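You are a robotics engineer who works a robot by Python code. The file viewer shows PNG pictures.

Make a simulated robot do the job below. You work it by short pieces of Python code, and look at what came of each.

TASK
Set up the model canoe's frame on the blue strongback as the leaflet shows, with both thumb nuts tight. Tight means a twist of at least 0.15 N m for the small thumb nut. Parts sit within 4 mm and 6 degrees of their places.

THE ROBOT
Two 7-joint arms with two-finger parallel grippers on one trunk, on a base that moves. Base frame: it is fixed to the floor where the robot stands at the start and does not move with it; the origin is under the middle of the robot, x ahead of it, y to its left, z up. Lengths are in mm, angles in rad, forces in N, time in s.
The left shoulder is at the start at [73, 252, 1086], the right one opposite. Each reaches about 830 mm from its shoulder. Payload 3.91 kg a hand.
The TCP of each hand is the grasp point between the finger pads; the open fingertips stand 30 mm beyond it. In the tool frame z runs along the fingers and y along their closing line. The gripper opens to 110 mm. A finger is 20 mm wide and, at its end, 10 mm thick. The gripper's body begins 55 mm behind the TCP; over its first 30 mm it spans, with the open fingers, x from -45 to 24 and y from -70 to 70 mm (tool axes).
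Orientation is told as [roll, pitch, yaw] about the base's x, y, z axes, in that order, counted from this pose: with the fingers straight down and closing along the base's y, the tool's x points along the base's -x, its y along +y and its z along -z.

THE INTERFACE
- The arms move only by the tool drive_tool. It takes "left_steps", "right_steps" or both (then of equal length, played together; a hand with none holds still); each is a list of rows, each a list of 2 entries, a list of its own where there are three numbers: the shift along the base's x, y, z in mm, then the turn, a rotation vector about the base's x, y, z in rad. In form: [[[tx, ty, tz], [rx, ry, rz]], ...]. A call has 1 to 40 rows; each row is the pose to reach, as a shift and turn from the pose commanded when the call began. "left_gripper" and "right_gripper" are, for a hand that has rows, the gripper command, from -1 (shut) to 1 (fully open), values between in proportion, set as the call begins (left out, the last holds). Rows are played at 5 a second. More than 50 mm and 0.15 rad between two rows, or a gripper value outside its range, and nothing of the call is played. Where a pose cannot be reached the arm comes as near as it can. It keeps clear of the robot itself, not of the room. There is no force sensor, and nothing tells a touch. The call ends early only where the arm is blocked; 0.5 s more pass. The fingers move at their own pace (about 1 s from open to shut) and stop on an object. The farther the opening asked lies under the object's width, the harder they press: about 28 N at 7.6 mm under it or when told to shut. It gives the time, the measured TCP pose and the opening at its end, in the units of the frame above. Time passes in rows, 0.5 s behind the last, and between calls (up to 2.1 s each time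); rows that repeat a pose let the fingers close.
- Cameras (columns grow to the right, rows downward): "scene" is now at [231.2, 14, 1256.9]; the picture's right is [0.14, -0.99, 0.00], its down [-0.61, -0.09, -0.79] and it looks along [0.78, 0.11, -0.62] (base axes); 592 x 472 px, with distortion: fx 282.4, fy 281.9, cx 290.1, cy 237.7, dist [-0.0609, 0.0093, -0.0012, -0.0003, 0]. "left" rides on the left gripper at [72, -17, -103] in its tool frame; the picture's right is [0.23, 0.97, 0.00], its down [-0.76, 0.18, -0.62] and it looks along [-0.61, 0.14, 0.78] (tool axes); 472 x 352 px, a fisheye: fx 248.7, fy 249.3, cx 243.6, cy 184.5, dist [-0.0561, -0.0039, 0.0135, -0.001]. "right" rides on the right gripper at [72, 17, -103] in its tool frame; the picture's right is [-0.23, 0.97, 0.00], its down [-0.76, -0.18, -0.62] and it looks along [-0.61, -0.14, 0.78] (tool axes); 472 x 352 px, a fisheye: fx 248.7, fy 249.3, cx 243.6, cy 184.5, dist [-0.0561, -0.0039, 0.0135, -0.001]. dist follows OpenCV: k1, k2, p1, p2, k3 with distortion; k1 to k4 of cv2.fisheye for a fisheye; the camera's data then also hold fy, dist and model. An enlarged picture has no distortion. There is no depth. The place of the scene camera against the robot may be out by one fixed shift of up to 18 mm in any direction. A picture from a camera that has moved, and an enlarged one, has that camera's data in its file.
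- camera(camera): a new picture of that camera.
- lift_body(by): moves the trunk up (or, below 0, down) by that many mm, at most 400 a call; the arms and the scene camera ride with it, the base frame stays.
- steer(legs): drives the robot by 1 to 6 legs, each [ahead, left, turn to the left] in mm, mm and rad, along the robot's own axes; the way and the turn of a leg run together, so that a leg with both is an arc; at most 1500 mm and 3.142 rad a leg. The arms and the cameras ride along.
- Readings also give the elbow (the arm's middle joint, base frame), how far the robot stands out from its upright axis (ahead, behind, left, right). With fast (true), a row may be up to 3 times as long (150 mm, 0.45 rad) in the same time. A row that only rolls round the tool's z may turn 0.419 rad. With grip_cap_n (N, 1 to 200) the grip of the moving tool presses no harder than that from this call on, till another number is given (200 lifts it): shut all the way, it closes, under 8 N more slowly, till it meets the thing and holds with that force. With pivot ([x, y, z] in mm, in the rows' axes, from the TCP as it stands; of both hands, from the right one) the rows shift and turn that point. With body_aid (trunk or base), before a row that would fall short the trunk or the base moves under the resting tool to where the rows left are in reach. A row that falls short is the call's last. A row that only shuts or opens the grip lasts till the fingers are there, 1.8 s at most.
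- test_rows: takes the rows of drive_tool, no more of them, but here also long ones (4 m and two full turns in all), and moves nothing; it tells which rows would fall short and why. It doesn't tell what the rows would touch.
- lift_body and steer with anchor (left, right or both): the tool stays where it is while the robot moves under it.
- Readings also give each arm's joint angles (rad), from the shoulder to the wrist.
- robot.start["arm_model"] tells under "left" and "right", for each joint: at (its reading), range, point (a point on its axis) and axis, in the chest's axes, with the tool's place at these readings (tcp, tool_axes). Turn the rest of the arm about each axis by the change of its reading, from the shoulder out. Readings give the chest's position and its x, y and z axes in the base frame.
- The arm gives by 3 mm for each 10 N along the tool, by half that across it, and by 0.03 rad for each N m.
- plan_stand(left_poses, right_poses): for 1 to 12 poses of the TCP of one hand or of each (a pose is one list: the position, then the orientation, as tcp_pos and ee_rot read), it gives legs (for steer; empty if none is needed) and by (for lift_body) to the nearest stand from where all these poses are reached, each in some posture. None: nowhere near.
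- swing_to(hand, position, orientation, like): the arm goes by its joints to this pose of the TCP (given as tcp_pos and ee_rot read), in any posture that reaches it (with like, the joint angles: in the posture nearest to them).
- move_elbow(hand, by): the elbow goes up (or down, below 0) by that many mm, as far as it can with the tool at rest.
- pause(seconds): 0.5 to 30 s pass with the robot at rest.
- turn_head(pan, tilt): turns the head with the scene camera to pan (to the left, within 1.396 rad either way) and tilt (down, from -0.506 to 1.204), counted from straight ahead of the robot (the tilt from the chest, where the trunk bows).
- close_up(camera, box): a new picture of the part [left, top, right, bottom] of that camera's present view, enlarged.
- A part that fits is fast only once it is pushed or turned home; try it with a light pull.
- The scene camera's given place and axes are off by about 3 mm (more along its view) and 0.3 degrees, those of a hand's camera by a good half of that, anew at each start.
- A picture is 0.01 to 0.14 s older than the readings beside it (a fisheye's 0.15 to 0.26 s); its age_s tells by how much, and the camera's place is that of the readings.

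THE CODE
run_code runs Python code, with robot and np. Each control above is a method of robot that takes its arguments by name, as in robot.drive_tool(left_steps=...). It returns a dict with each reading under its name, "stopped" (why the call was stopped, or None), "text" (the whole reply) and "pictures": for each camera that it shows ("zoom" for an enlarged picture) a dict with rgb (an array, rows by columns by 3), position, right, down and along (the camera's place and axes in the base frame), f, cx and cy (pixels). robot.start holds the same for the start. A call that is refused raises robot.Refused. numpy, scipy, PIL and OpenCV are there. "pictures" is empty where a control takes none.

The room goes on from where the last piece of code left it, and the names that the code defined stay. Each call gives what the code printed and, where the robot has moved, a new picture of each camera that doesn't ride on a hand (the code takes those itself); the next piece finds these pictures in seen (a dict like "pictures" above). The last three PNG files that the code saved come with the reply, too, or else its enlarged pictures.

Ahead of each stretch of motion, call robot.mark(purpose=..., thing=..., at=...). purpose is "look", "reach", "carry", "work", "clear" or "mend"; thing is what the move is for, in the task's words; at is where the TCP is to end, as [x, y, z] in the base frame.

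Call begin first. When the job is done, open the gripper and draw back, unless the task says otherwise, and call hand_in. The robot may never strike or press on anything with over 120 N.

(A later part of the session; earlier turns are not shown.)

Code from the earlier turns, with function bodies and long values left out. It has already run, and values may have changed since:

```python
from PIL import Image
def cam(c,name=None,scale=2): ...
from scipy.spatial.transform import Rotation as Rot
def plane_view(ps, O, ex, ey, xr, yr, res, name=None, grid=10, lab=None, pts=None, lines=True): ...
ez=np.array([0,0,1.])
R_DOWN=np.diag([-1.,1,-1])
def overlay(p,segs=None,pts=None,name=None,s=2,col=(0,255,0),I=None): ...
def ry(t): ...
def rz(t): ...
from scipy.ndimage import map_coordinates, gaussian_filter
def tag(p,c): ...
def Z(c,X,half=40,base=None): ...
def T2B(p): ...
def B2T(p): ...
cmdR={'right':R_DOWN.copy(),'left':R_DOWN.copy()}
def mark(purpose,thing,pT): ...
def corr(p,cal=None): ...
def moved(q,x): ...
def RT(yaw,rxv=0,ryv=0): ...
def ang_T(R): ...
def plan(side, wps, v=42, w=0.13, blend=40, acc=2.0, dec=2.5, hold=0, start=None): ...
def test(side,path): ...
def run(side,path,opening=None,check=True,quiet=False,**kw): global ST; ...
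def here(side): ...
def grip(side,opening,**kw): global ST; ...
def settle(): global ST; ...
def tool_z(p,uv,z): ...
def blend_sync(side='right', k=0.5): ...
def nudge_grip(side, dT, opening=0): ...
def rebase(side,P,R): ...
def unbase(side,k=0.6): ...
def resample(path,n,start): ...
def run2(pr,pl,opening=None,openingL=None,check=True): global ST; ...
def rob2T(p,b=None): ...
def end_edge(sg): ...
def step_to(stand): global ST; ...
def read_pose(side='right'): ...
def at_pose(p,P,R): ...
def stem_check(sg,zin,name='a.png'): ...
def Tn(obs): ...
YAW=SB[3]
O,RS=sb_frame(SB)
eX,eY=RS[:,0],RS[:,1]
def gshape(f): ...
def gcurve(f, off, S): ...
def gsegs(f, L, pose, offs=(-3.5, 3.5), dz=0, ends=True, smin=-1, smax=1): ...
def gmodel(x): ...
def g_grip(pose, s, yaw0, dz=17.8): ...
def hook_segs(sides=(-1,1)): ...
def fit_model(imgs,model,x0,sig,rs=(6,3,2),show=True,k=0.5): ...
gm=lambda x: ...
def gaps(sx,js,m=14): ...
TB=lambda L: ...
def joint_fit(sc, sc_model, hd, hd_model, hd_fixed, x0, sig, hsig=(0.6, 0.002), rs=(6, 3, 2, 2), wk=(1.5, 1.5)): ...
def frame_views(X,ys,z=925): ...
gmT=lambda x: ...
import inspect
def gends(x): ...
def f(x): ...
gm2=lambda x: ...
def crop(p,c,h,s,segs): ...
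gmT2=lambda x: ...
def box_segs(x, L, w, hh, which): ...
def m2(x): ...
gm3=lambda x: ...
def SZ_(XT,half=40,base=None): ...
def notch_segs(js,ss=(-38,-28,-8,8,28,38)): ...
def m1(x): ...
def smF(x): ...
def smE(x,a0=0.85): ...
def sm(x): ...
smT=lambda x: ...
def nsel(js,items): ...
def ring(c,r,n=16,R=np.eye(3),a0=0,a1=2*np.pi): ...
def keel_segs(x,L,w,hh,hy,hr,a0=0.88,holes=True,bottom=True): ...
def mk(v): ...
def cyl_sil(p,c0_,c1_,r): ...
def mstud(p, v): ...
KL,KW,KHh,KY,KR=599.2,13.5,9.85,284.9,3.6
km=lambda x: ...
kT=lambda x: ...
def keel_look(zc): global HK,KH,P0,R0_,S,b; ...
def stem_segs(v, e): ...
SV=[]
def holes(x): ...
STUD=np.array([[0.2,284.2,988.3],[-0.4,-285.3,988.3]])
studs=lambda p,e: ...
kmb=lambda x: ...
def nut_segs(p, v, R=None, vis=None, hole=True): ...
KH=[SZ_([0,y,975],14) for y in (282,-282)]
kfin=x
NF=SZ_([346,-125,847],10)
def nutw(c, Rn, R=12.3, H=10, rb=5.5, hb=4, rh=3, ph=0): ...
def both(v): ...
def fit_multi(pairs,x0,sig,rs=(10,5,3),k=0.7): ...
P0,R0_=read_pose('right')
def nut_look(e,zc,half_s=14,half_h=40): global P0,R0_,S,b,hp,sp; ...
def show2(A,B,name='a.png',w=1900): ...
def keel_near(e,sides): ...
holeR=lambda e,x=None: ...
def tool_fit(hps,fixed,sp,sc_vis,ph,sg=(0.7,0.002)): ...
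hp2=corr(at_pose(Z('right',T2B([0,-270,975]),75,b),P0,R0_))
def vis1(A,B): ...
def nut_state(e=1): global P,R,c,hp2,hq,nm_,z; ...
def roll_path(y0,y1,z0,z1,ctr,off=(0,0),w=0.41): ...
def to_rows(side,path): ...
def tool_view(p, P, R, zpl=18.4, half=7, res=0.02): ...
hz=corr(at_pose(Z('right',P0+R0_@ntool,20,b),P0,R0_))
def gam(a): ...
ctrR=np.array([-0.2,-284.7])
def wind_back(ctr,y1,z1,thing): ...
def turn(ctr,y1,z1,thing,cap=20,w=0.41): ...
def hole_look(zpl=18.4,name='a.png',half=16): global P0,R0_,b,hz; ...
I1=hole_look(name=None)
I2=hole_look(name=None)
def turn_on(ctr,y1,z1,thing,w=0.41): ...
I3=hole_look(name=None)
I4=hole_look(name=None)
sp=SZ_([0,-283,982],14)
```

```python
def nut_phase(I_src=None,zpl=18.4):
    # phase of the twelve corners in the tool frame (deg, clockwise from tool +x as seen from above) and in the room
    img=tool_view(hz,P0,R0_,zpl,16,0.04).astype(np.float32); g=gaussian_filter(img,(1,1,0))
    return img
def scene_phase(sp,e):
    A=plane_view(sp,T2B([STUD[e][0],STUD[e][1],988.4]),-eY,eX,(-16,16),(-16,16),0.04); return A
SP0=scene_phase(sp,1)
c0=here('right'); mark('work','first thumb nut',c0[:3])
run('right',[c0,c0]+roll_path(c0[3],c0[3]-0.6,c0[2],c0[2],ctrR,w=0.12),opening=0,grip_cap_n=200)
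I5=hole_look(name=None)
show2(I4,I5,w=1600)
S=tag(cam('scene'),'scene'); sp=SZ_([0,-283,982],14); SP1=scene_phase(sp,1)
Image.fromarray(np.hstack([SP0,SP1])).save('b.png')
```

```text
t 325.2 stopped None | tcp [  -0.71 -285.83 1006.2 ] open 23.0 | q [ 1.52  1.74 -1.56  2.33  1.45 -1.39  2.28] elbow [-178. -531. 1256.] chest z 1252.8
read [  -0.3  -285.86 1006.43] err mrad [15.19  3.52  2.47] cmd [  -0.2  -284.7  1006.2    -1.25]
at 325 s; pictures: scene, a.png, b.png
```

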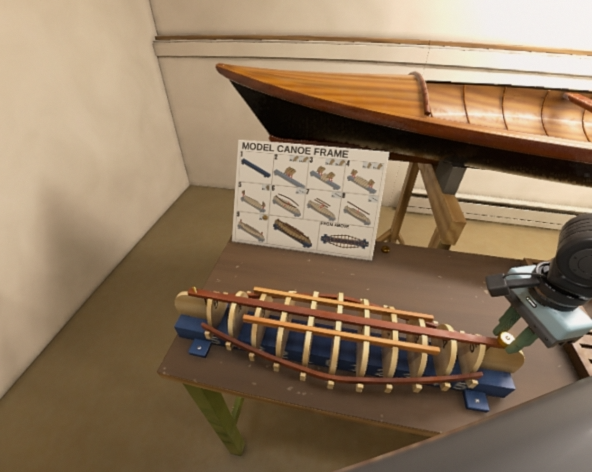

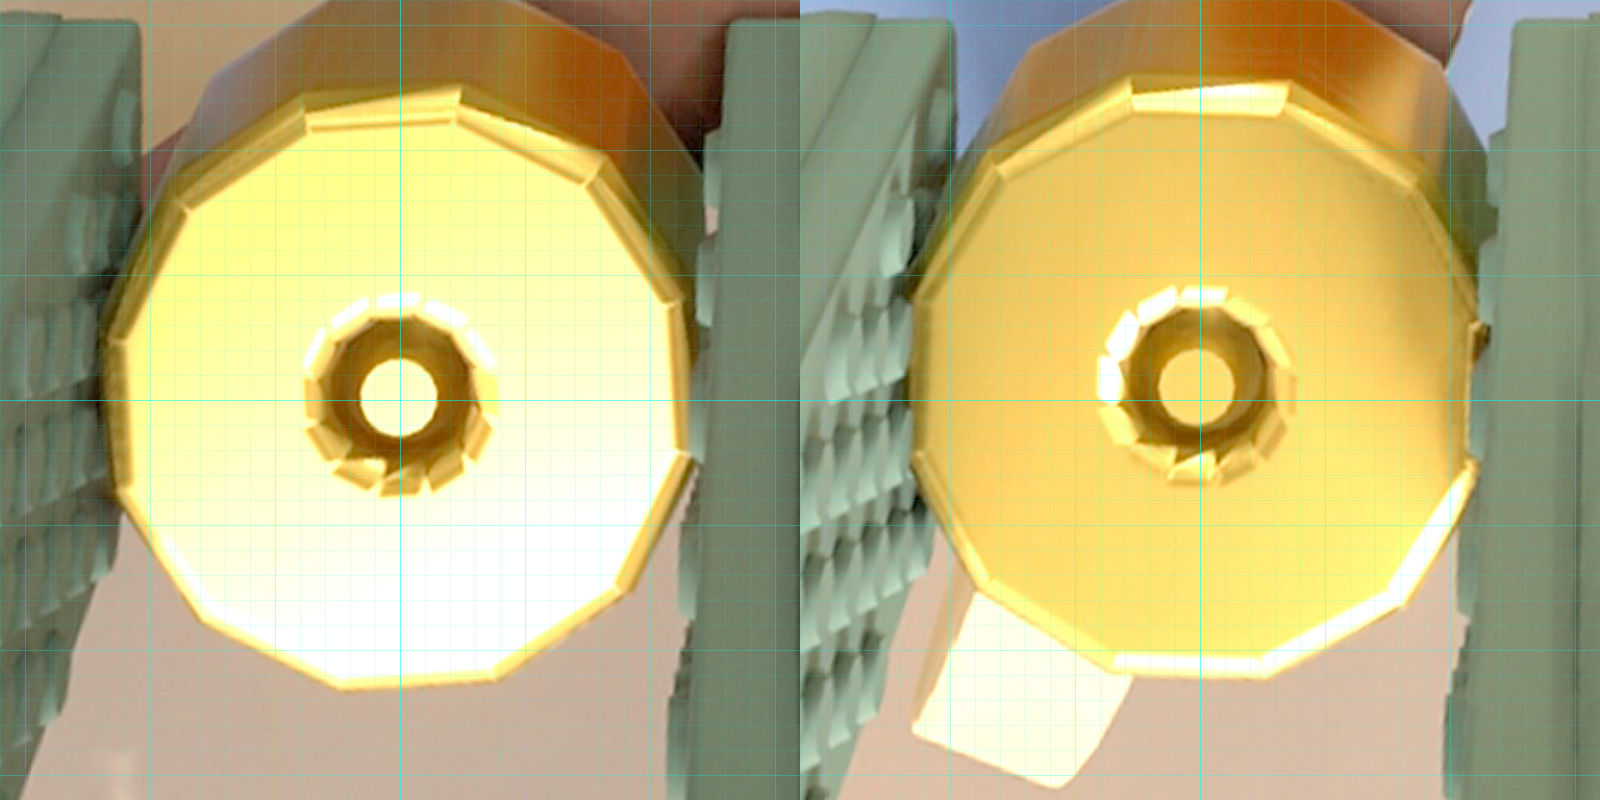

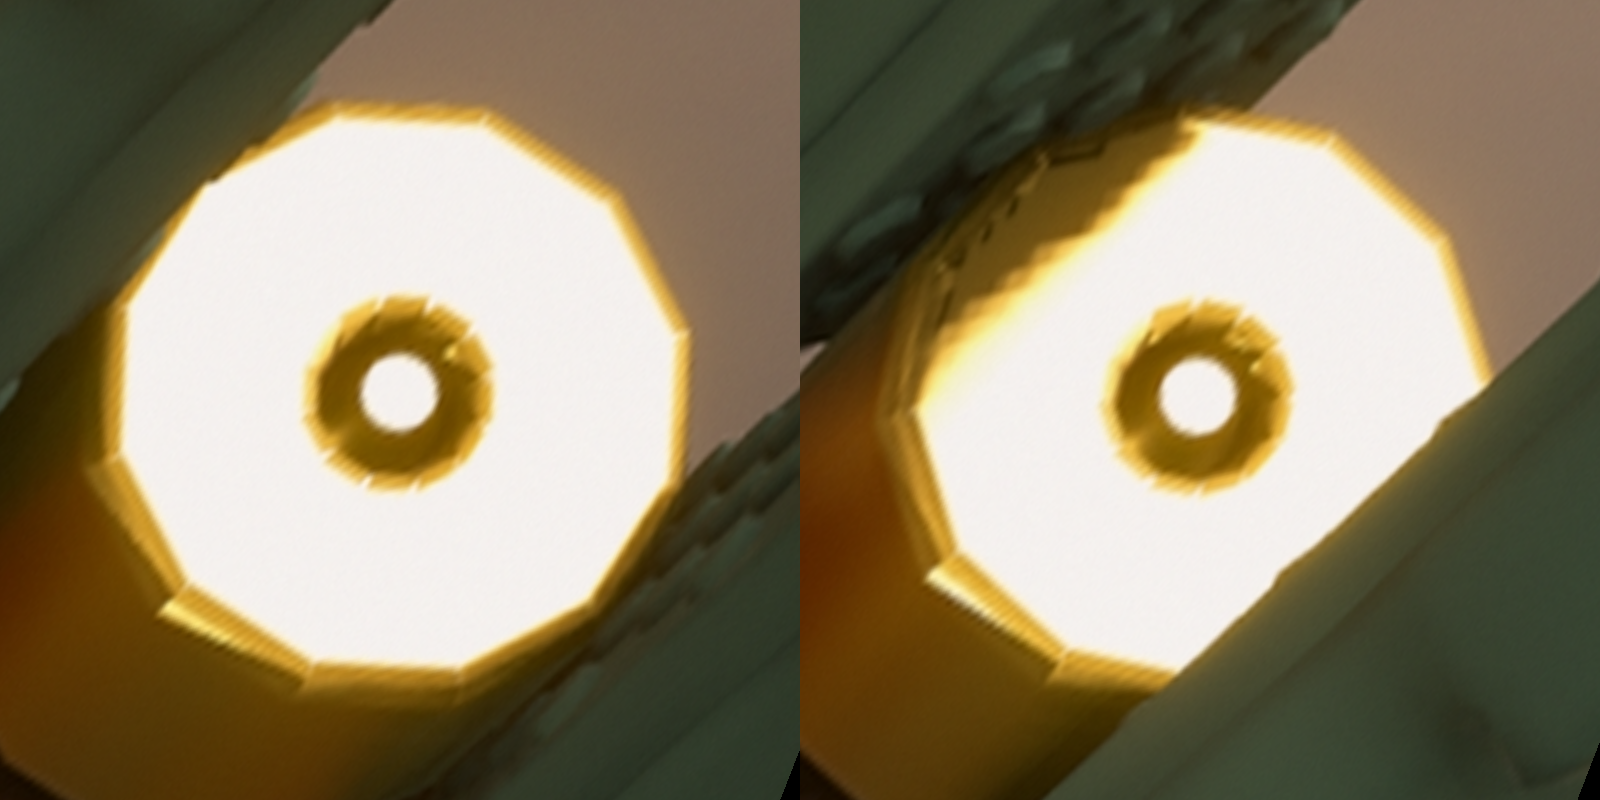

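```python
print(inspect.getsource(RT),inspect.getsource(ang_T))
plane_view(NF,T2B([0,0,853.6]),-eY,eX,(104,144),(322,362),0.05,'a.png',grid=5,lab=5);
def tilt_ang(yaw,th):
    R=rz(YAW)@rz(yaw)@ry(-th)@R_DOWN; a=np.array(ang_T(R)); a[0]+=2*np.pi*np.round((yaw-a[0])/(2*np.pi)); 
    assert np.allclose(RT(*a),R,atol=1e-6); return a
print(tilt_ang(np.radians(39.3),np.radians(25)))
LZ=SZ_([350,-100,950],70)
edge=np.array([[287+0.577*h_,-86,839.4+h_] for h_ in (0,130,265)])
overlay(LZ,T2B(np.array([edge[0],edge[1],edge[1],edge[2]])).reshape(-1,2,3),name='b.png')
```

```text
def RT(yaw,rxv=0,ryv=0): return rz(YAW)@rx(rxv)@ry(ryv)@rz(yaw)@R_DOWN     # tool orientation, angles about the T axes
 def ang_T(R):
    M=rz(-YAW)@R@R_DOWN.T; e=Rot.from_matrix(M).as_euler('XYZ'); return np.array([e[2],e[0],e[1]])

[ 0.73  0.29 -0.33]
at 325 s; pictures: a.png, b.png
```

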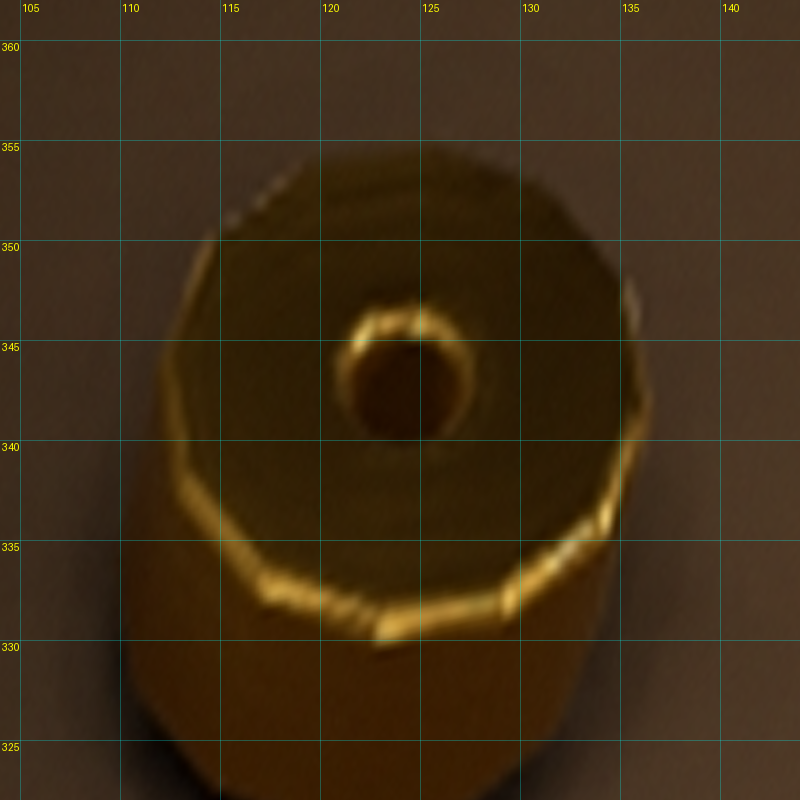

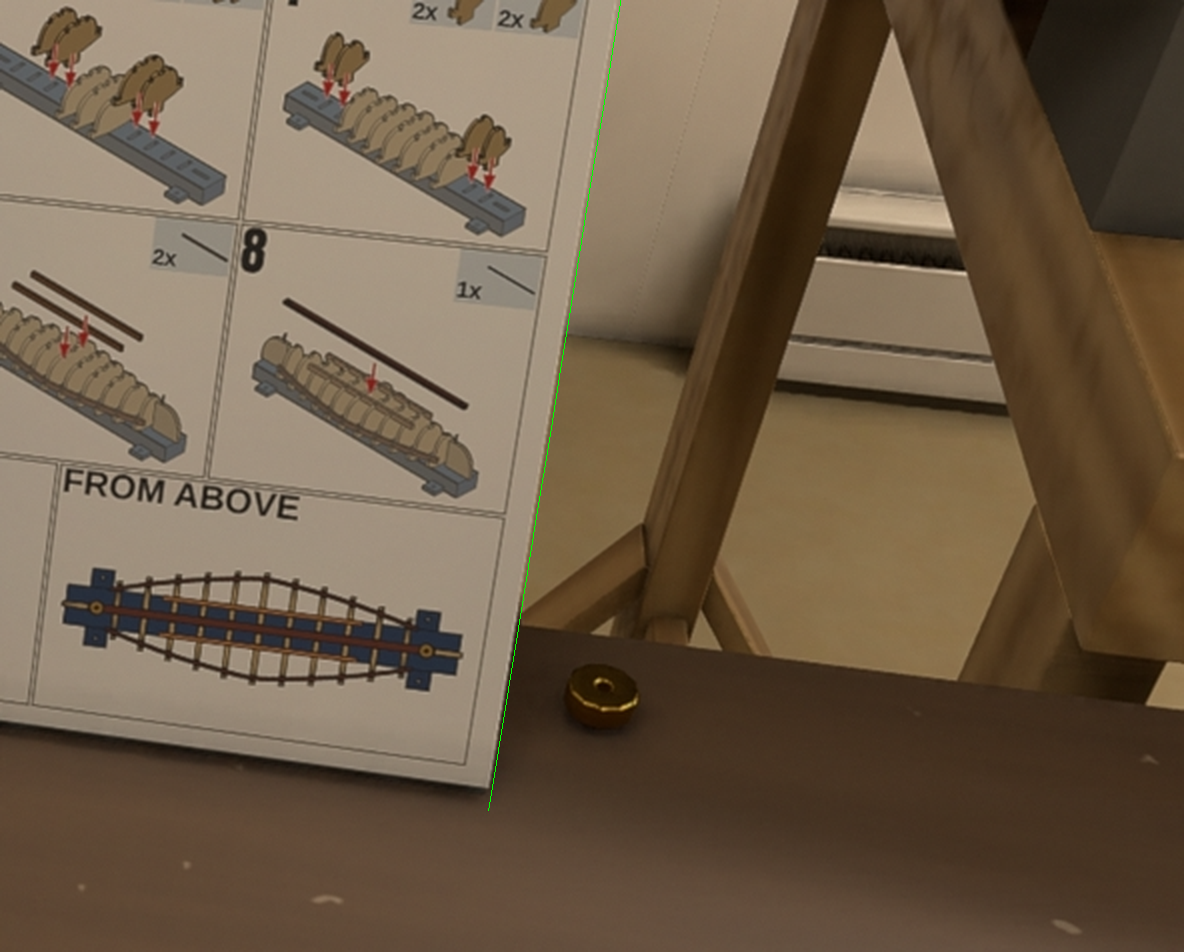

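```python
c0=here('right')
th=np.radians(25); yn2=np.radians(39.3); a2=tilt_ang(yn2,th); dirn=-np.array([np.cos(yn2),np.sin(yn2),0]); up=dirn*np.sin(th)+np.array([0,0,np.cos(th)])
N2=np.array([342.9,-124.3,853.6])
gp=np.r_[N2[:2]+11.3*dirn[:2],872.6]
path=plan('right',[[c0[0],c0[1],1050,c0[3]],[*(gp+130*up),*a2],[*gp,*a2]],blend=[22,60],dec=4.5,v=42)
print(len(path),test('right',path)); print(np.round(np.array(path),2))
```

```text
23 every row is in reach
[[  -0.2  -284.7  1016.23   -1.25    0.      0.  ]
 [   3.13 -283.35 1045.47   -1.22    0.     -0.  ]
 [  21.   -276.09 1045.67   -1.1     0.02   -0.02]
 [  38.87 -268.84 1042.02   -0.98    0.04   -0.04]
 [  56.74 -261.59 1038.37   -0.86    0.06   -0.07]
 [  74.62 -254.34 1034.73   -0.74    0.07   -0.09]
 [  92.49 -247.08 1031.08   -0.62    0.09   -0.11]
 [ 110.36 -239.83 1027.43   -0.5     0.11   -0.13]
 [ 128.23 -232.58 1023.78   -0.37    0.13   -0.15]
 [ 146.1  -225.32 1020.13   -0.25    0.14   -0.17]
 [ 163.97 -218.07 1016.48   -0.13    0.16   -0.19]
 [ 181.84 -210.82 1012.84   -0.01    0.18   -0.21]
 [ 199.71 -203.56 1009.19    0.11    0.2    -0.23]
 [ 217.58 -196.31 1005.54    0.23    0.21   -0.25]
 [ 235.45 -189.06 1001.89    0.35    0.23   -0.27]
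 [ 253.33 -181.81  998.24    0.47    0.25   -0.29]
 [ 271.52 -174.28  993.68    0.6     0.27   -0.31]
 [ 294.31 -162.27  971.83    0.7     0.28   -0.33]
 [ 310.8  -150.56  937.26    0.73    0.29   -0.33]
 [ 321.03 -142.2   908.98    0.73    0.29   -0.33]
 [ 328.32 -136.23  888.77    0.73    0.29   -0.33]
 [ 332.7  -132.65  876.64    0.73    0.29   -0.33]
 [ 334.16 -131.46  872.6     0.73    0.29   -0.33]]
at 325 s; pictures: scene
```

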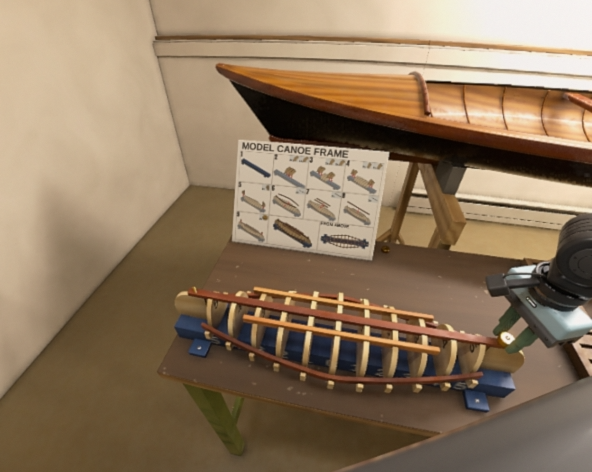

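```python
mark('clear','first thumb nut',[c0[0],c0[1],1045])
grip('right',38)
mark('reach','second thumb nut',gp)
run('right',path)
settle()
b=tag(cam('right'),'right'); P0,R0_=read_pose('right'); print(B2T(P0),(np.array(ang_T(R0_))-a2)*1000)
hp=corr(at_pose(Z('right',T2B(N2-[0,0,4]),40,b),P0,R0_))
nv2=np.r_[N2,np.radians(24.3),12.3,9.5,2.8]
S=tag(cam('scene'),'scene'); sp=SZ_([0,-283,982],14); sp2=SZ_([330,-120,900],45)
show2(overlay(hp,nut_segs(hp,nv2),s=2),overlay(sp2,None,s=2))
Image.fromarray(np.hstack([SP1,scene_phase(sp,1)])).save('b.png')
```

```text
t 325.8 stopped None | tcp [  -0.65 -285.96 1006.2 ] open 37.8 | q [ 1.52  1.74 -1.56  2.33  1.45 -1.39  2.29] elbow [-178. -531. 1256.] chest z 1252.8
t 330.9 stopped None | tcp [ 334.92 -132.05  872.6 ] open 37.8 | q [ 1.35  0.77 -1.5   0.87  1.57 -0.8  -0.19] elbow [  10. -309. 1154.] chest z 1252.3
[ 334.92 -131.82  872.65] [ 5.6  -1.92  3.44]
at 331 s; pictures: scene, a.png, b.png
```

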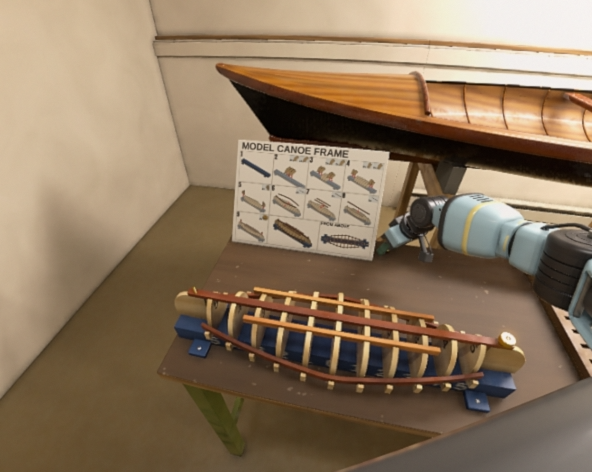

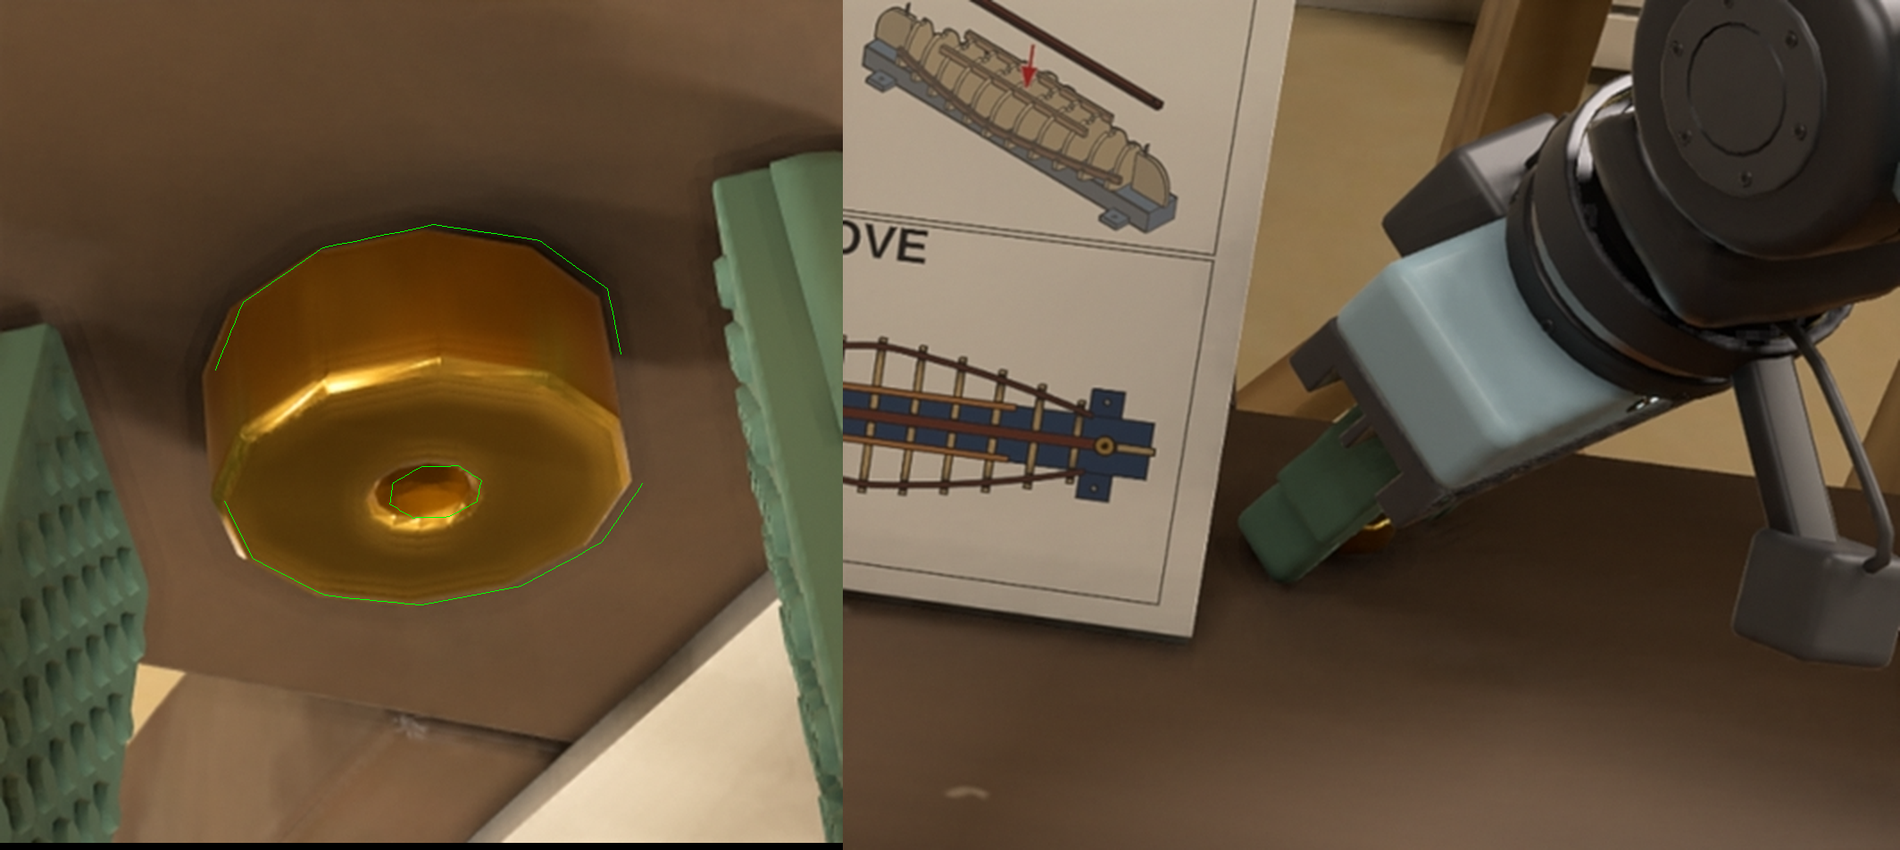

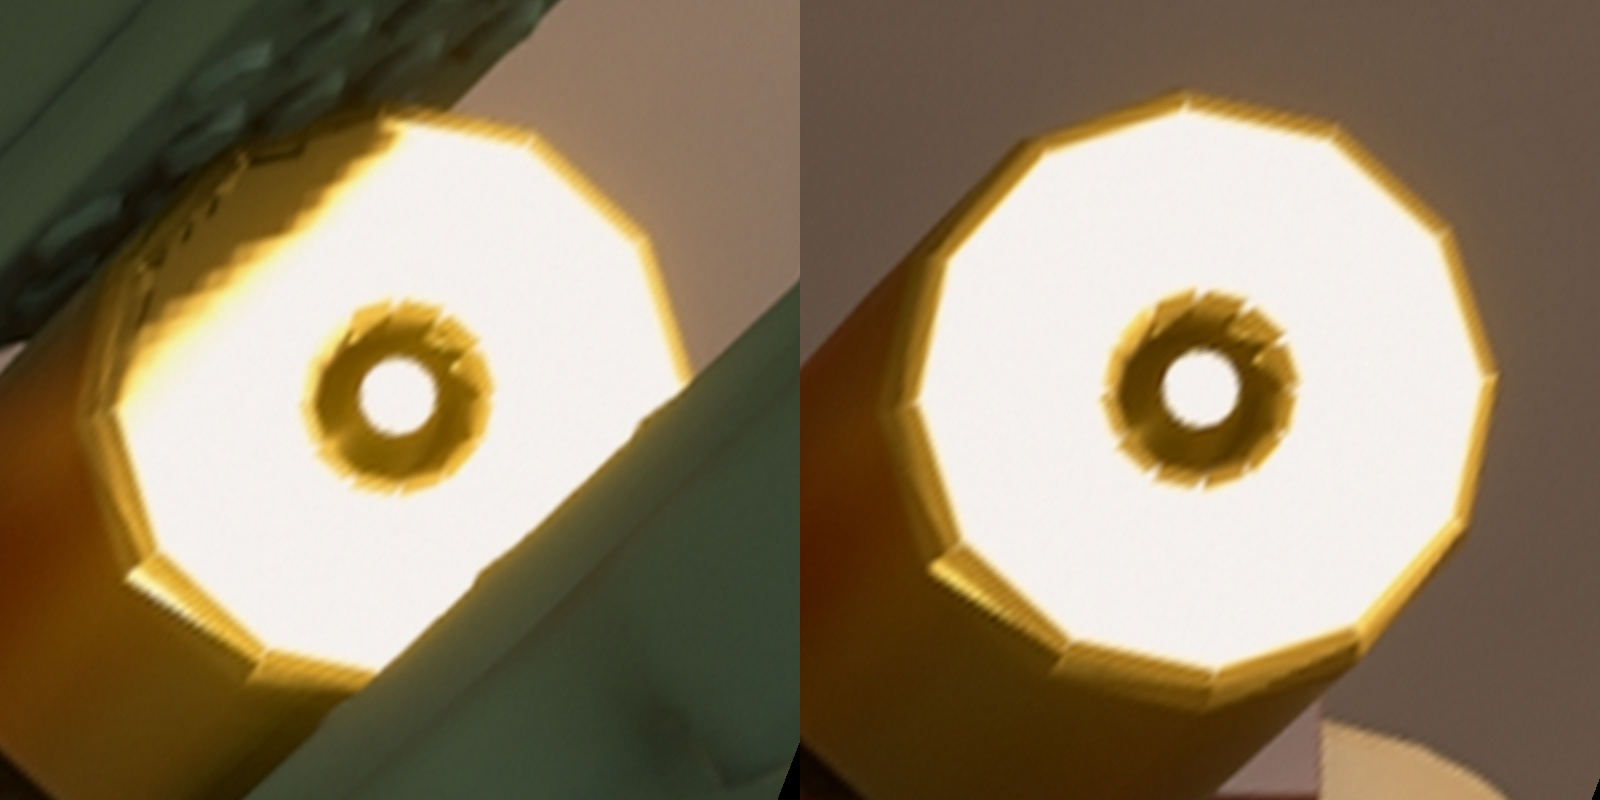

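```python
c0=here('right')
mark('reach','second thumb nut',c0[:3])
grip('right',0)
b=tag(cam('right'),'right'); Pn,Rn_=read_pose('right'); print(B2T(Pn),(np.array(ang_T(Rn_))-a2)*1000)
HN1=corr(at_pose(Z('right',T2B(N2-[0,0,4]),40,b),Pn,Rn_))
def vis_h(A,B):
    m=(A+B)/2-N2; return abs(m[0]*-np.sin(yn2)+m[1]*np.cos(yn2))<9.5
v=fit_multi([(HN1,lambda v:nut_segs(HN1,v,vis=vis_h,hole=False))],nv2,[3,3,0.02,0.1,0.05,0.3,0.1],rs=(8,5,3)); print(v,np.degrees(v[3]))
nv2b=v; ntool=Rn_.T@(T2B(v[:3])-Pn); nrot=Rn_.T@RS; print(ntool)
overlay(HN1,nut_segs(HN1,v),name='a.png')
```

```text
t 332.3 stopped None | tcp [ 335.07 -131.68  872.4 ] open 23.9 | q [ 1.35  0.77 -1.5   0.87  1.57 -0.8  -0.19] elbow [  10. -309. 1154.] chest z 1252.3
[ 334.92 -131.82  872.65] [ 5.59 -1.95  3.43]
[ 342.59 -125.21  853.6     0.41   12.29    8.7     2.8 ] 23.614484193382406
[-1.21  0.23 21.54]
at 332 s; pictures: scene, a.png
```

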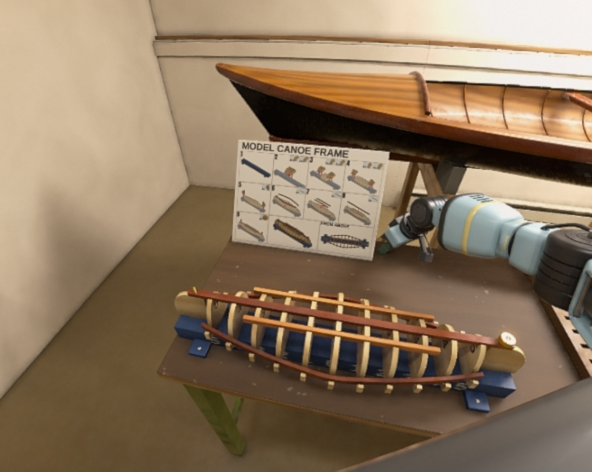

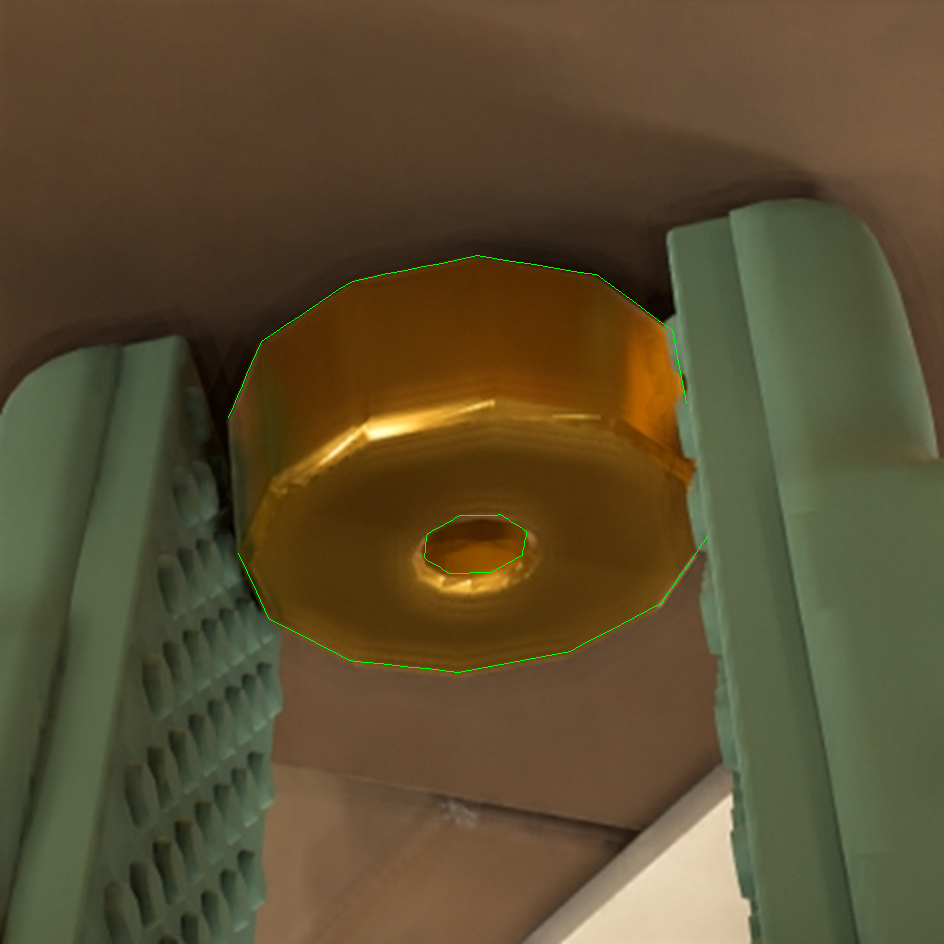

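```python
ntool=Rn_.T@(T2B(nv2b[:3]-0.7*dirn)-Pn); print(ntool)
yl=np.radians(130); a3=tilt_ang(yl,th)
def tcp_for(ntop,a): return B2T(T2B(ntop)-RT(*a)@ntool)
hv2=tcp_for([STUD[0][0],STUD[0][1]+0.3,1006.5],a3); print(hv2)
c0=here('right')
am=tilt_ang(np.radians(85),th)
path=plan('right',[[*(c0[:3]+185*up),*c0[3:]],[130,40,1075,*am],[*hv2[:2],1075,*a3],[*hv2,*a3]],blend=[80,100,40],acc=2.5,dec=4,v=42)
print(len(path),test('right',path)); print(np.round(np.array(path),2))
```

```text
[-1.85  0.22 21.83]
[   7.38  276.3  1025.5 ]
21 every row is in reach
[[ 331.5  -133.63  879.97    0.73    0.29   -0.33]
 [ 323.52 -140.16  902.08    0.73    0.29   -0.33]
 [ 310.22 -151.05  938.93    0.73    0.29   -0.33]
 [ 296.76 -161.65  975.8     0.74    0.29   -0.33]
 [ 278.81 -163.62 1011.88    0.76    0.29   -0.32]
 [ 254.8  -146.43 1038.87    0.85    0.31   -0.29]
 [ 231.26 -115.73 1050.48    0.96    0.33   -0.25]
 [ 209.37  -82.09 1055.81    1.07    0.35   -0.2 ]
 [ 187.49  -48.43 1061.1     1.19    0.38   -0.16]
 [ 165.77  -14.48 1066.02    1.3     0.4    -0.11]
 [ 144.62   20.03 1069.89    1.42    0.41   -0.06]
 [ 124.13   55.03 1072.68    1.53    0.41   -0.02]
 [ 104.31   90.49 1074.38    1.65    0.41    0.03]
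 [  85.19  126.37 1074.99    1.76    0.4     0.08]
 [  66.45  162.46 1075.      1.87    0.39    0.12]
 [  47.72  198.55 1075.      1.98    0.37    0.17]
 [  28.99  234.64 1075.      2.09    0.36    0.22]
 [  13.31  264.87 1067.49    2.19    0.35    0.26]
 [   7.77  275.54 1045.79    2.22    0.34    0.27]
 [   7.38  276.3  1030.59    2.22    0.34    0.28]
 [   7.38  276.3  1025.5     2.22    0.34    0.28]]
at 332 s; pictures: scene
```

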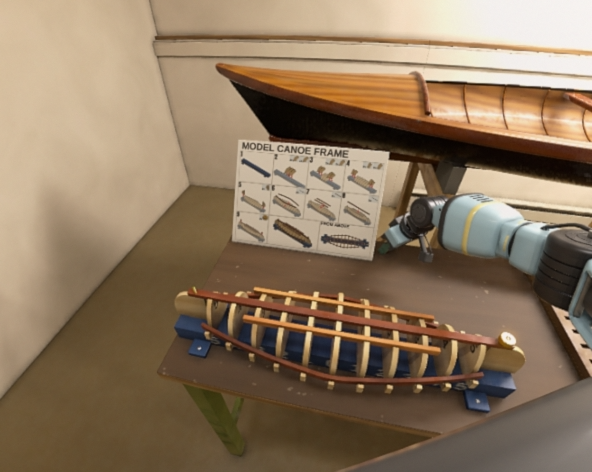

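```python
mark('carry','second thumb nut',hv2-[0,0,14])
run('right',path)
settle()
def nut_look2(zc):
    global S,b,P0,R0_,hp,hp2,sp
    S=tag(cam('scene'),'scene'); sp=SZ_([0,284.2,zc],14)
    b=tag(cam('right'),'right'); P0,R0_=read_pose('right')
    print('read',B2T(P0),'err mrad',Rot.from_matrix(R0_@cmdR['right'].T).as_rotvec()@RS*1000,'cmd',here('right')[:4])
    hp=corr(at_pose(Z('right',T2B([0,284.2,zc]),42,b),P0,R0_))
nut_look2(990)
c=B2T(P0+R0_@ntool); print(c,c-STUD[0])
ph2=nv2b[3]+yl-yn2
nm2=lambda p,c:nut_segs(p,np.r_[c-[0,0,0.3],ph2,12.2,8.9,2.8])
show2(overlay(hp,np.r_[nm2(hp,c),studs(hp,0),kmb(kfin),ring(holeR(0),KR)],s=2),overlay(sp,np.r_[nm2(sp,c),studs(sp,0),kmb(kfin)],s=2))
```

```text
t 337.0 stopped None | tcp [   6.91  276.06 1025.3 ] open 23.9 | q [ 1.6   0.13 -1.48  1.19  1.71 -1.27 -0.82] elbow [   7.  -89. 1199.] chest z 1252.1
read [   6.5   275.6  1025.19] err mrad [-0.44 -4.98  7.17] cmd [   7.38  276.3  1025.5     2.22]
[  -0.64  283.75 1006.14] [-0.84 -0.45 17.84]
at 337 s; pictures: scene, a.png
```

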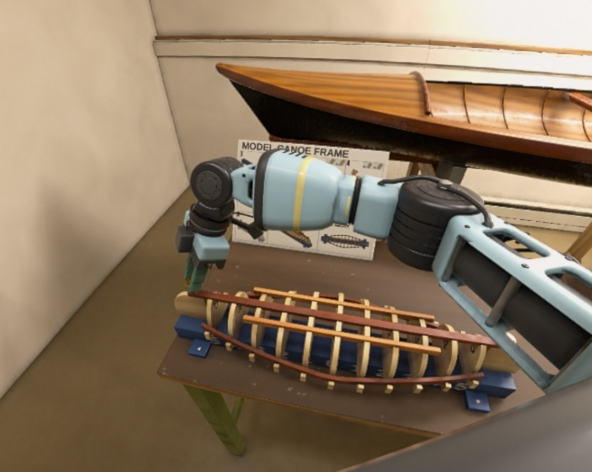

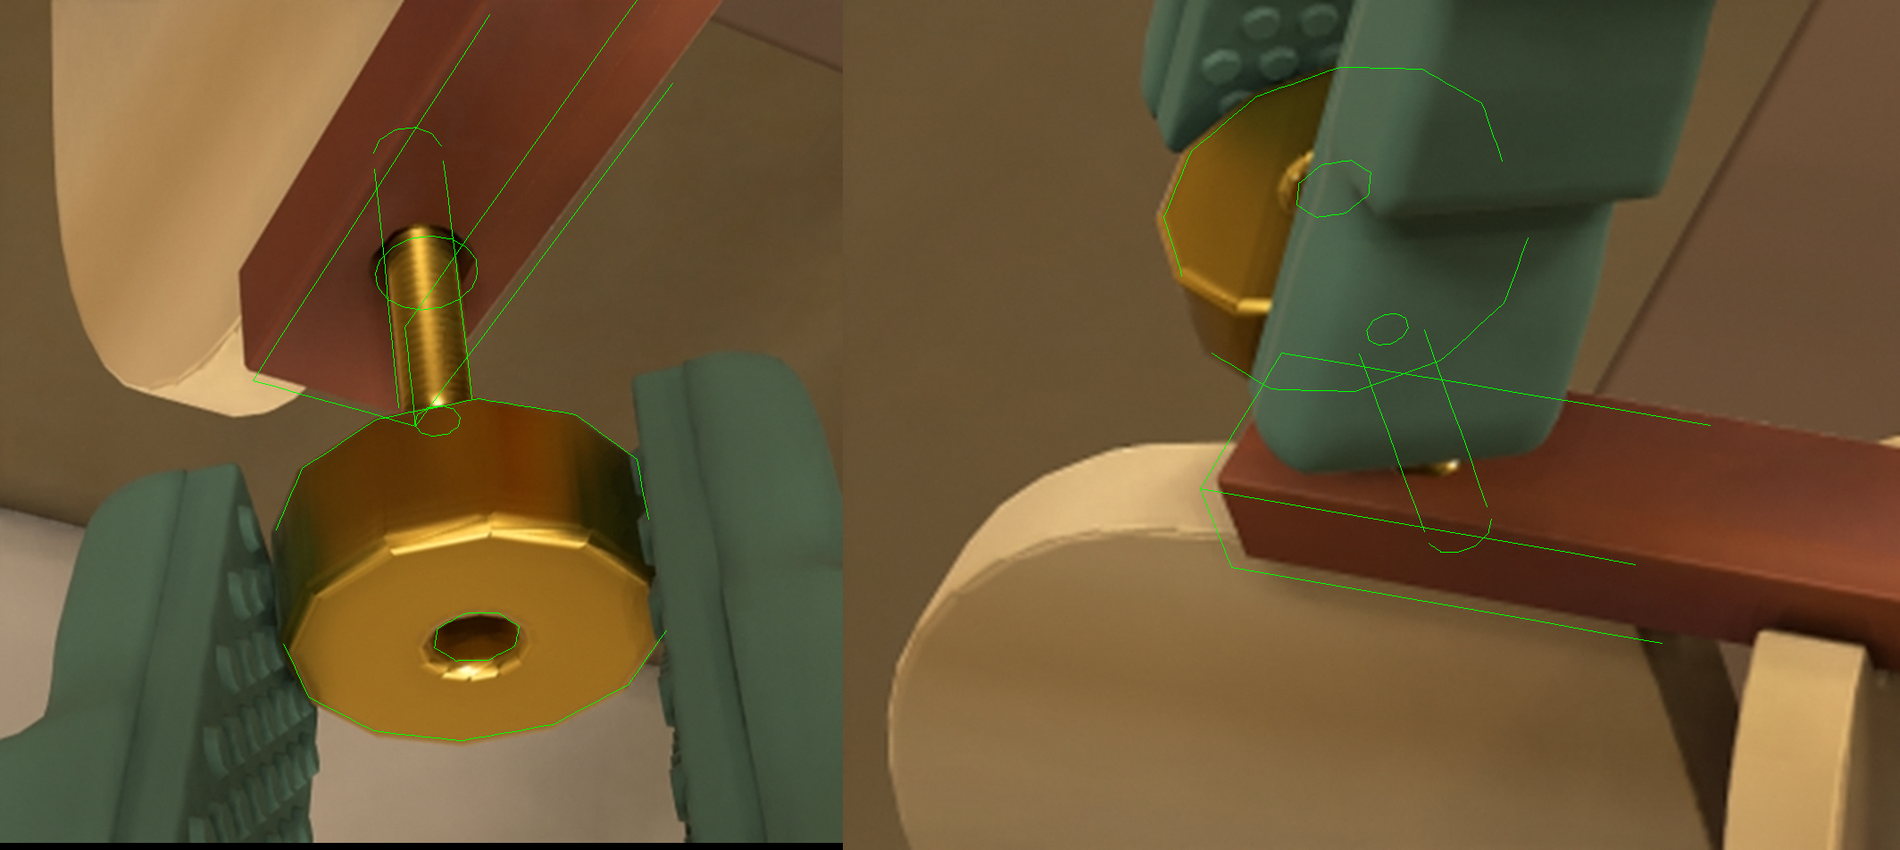

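```python
def sil_stem(p):
    return p
import cv2
def img_shift(p,ref,XT,zr=None):
    # shift between two rectified views of the stem's face
    A=plane_view(p,T2B([-4.3,0,0]),-eY,ez,(-335,-296),(930,963),0.1).astype(np.float32).mean(2)
    B=plane_view(ref,T2B([-4.3,0,0]),-eY,ez,(-335,-296),(930,963),0.1).astype(np.float32).mean(2)
    return A,B
A,B=img_shift(sp,KH[0],None)
ok=(A>0)&(B>0); print(ok.mean())
m=cv2.erode(ok.astype(np.uint8),np.ones((25,25),np.uint8))
cc,Wm=cv2.findTransformECC(B,A,np.eye(2,3,dtype=np.float32),cv2.MOTION_TRANSLATION,(3,100,1e-5),m,5); print(cc,Wm[:,2]*0.1)
dsh=Wm[:,2]*0.1; spc=moved(sp,np.r_[-(RS@np.array([0,-dsh[0],-dsh[1]])),0,0,0])
def visL(c): 
    d=B2T(sp['position'])[:2]-c[:2]; d/=np.linalg.norm(d)
    return lambda A,B:(lambda m:(d[0]*m[1]-d[1]*m[0])<-7.5)((A+B)/2-c)
c_=B2T(P0+R0_@ntool); lat=np.array([-0.645,0.764,0])
mm=lambda v:nut_segs(spc,np.r_[c_+v[0]*lat+[0,0,v[1]-0.3],ph2,12.2,8.9,2.8],vis=visL(c_+v[0]*lat),hole=False)
v=fit_multi([(spc,mm)],[0,0],[3,1],rs=(8,5,3)); print(v)
ydir=RS.T@R0_[:,1]
ms=lambda v:cyl_sil(hp,STUD[0]+v[0]*ydir-[0,0,12],STUD[0]+v[0]*ydir-[0,0,3],2.47)
v2=fit_multi([(hp,ms)],[0],[3],rs=(5,3)); print(v2)
off=c_-STUD[0]+v[0]*lat-v2[0]*ydir; print('offset',off)
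show2(overlay(hp,ms(v2),s=2),overlay(spc,np.r_[mm(v),studs(spc,0),stem_segs(SV[0],0)],s=2))
```

```text
0.9402020202020202
0.9475884015065842 [ 0.41 -0.5 ]
[0.85 0.23]
[0.06]
offset [-1.34  0.24 17.84]
at 337 s; pictures: a.png
```

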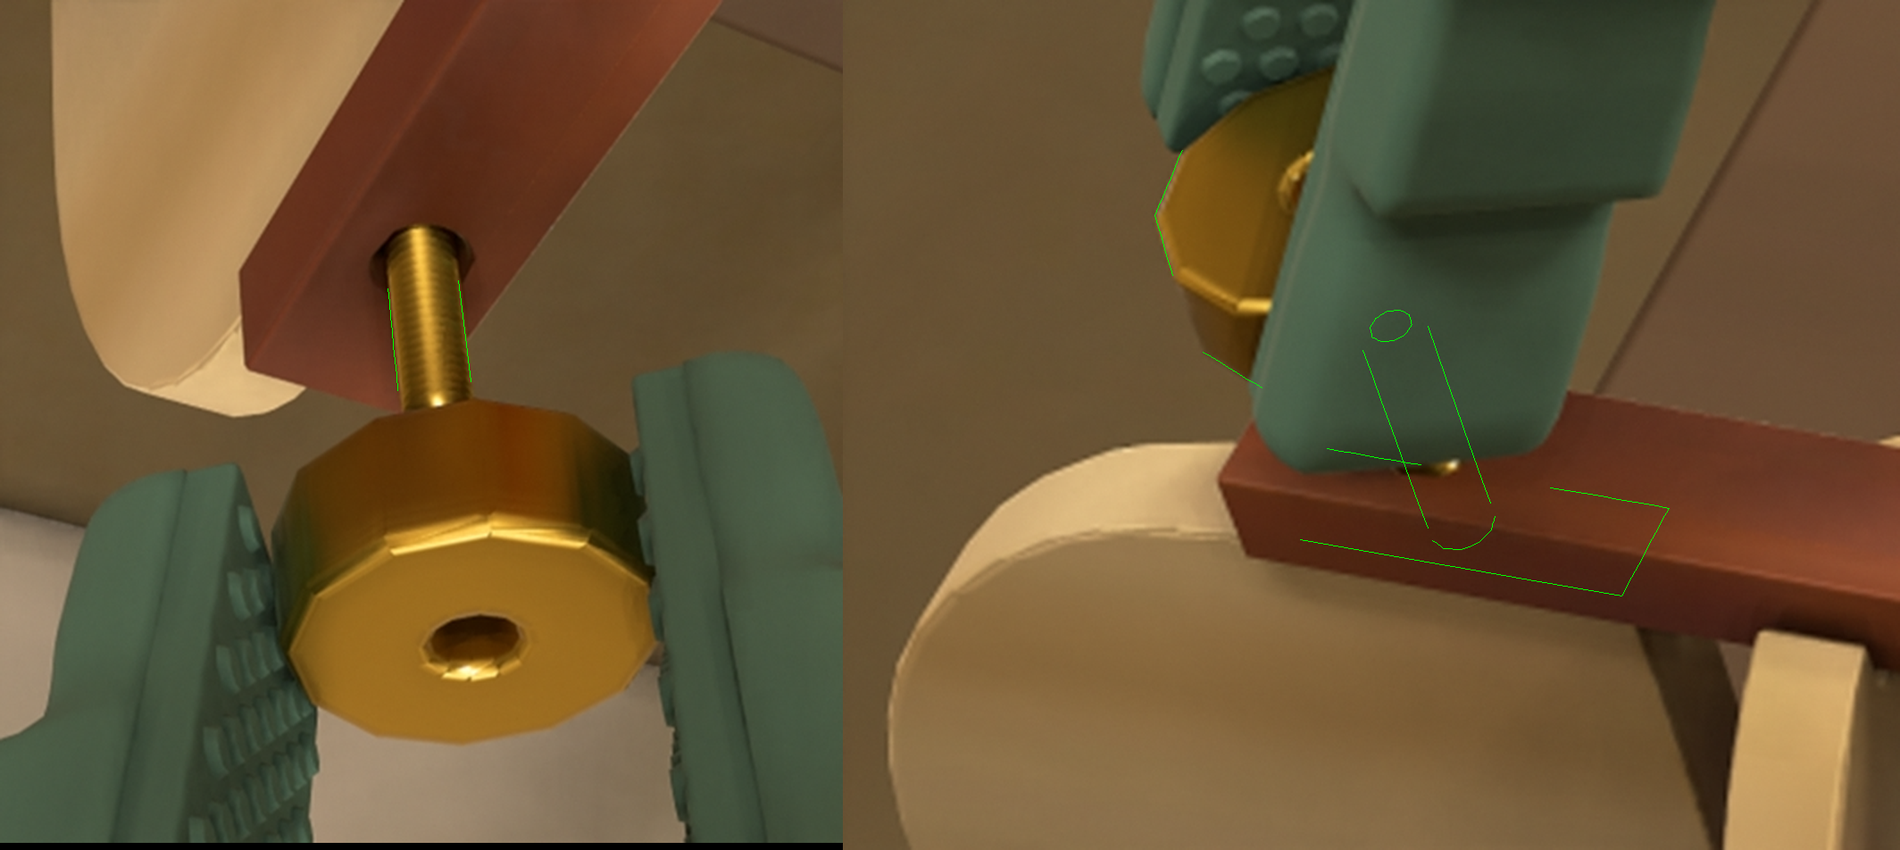

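```python
c0=here('right')
mark('carry','second thumb nut',c0[:3]+[1.2,-0.15,-14])
run('right',[c0+np.array([1.2,-0.15,dz,0,0,0]) for dz in (-0.6,-2.2,-3.8,-5.3,-6.8)])
settle()
def nut2_state():
    global c_,spc
    nut_look2(990)
    c_=B2T(P0+R0_@ntool); print('nut top',c_,c_-STUD[0])
    show2(overlay(hp,np.r_[nm2(hp,c_),studs(hp,0)],s=2),overlay(sp,np.r_[nm2(sp,c_),studs(sp,0)],s=2))
nut2_state()
```

```text
t 338.8 stopped None | tcp [   7.62  275.66 1018.7 ] open 23.9 | q [ 1.61  0.13 -1.5   1.18  1.73 -1.25 -0.83] elbow [   9.  -88. 1201.] chest z 1252.6
read [   7.62  275.   1018.22] err mrad [-1.08 -5.05  6.52] cmd [   8.58  276.15 1018.7     2.22]
nut top [  0.49 283.14 999.17] [ 0.29 -1.06 10.87]
at 339 s; pictures: scene, a.png
```

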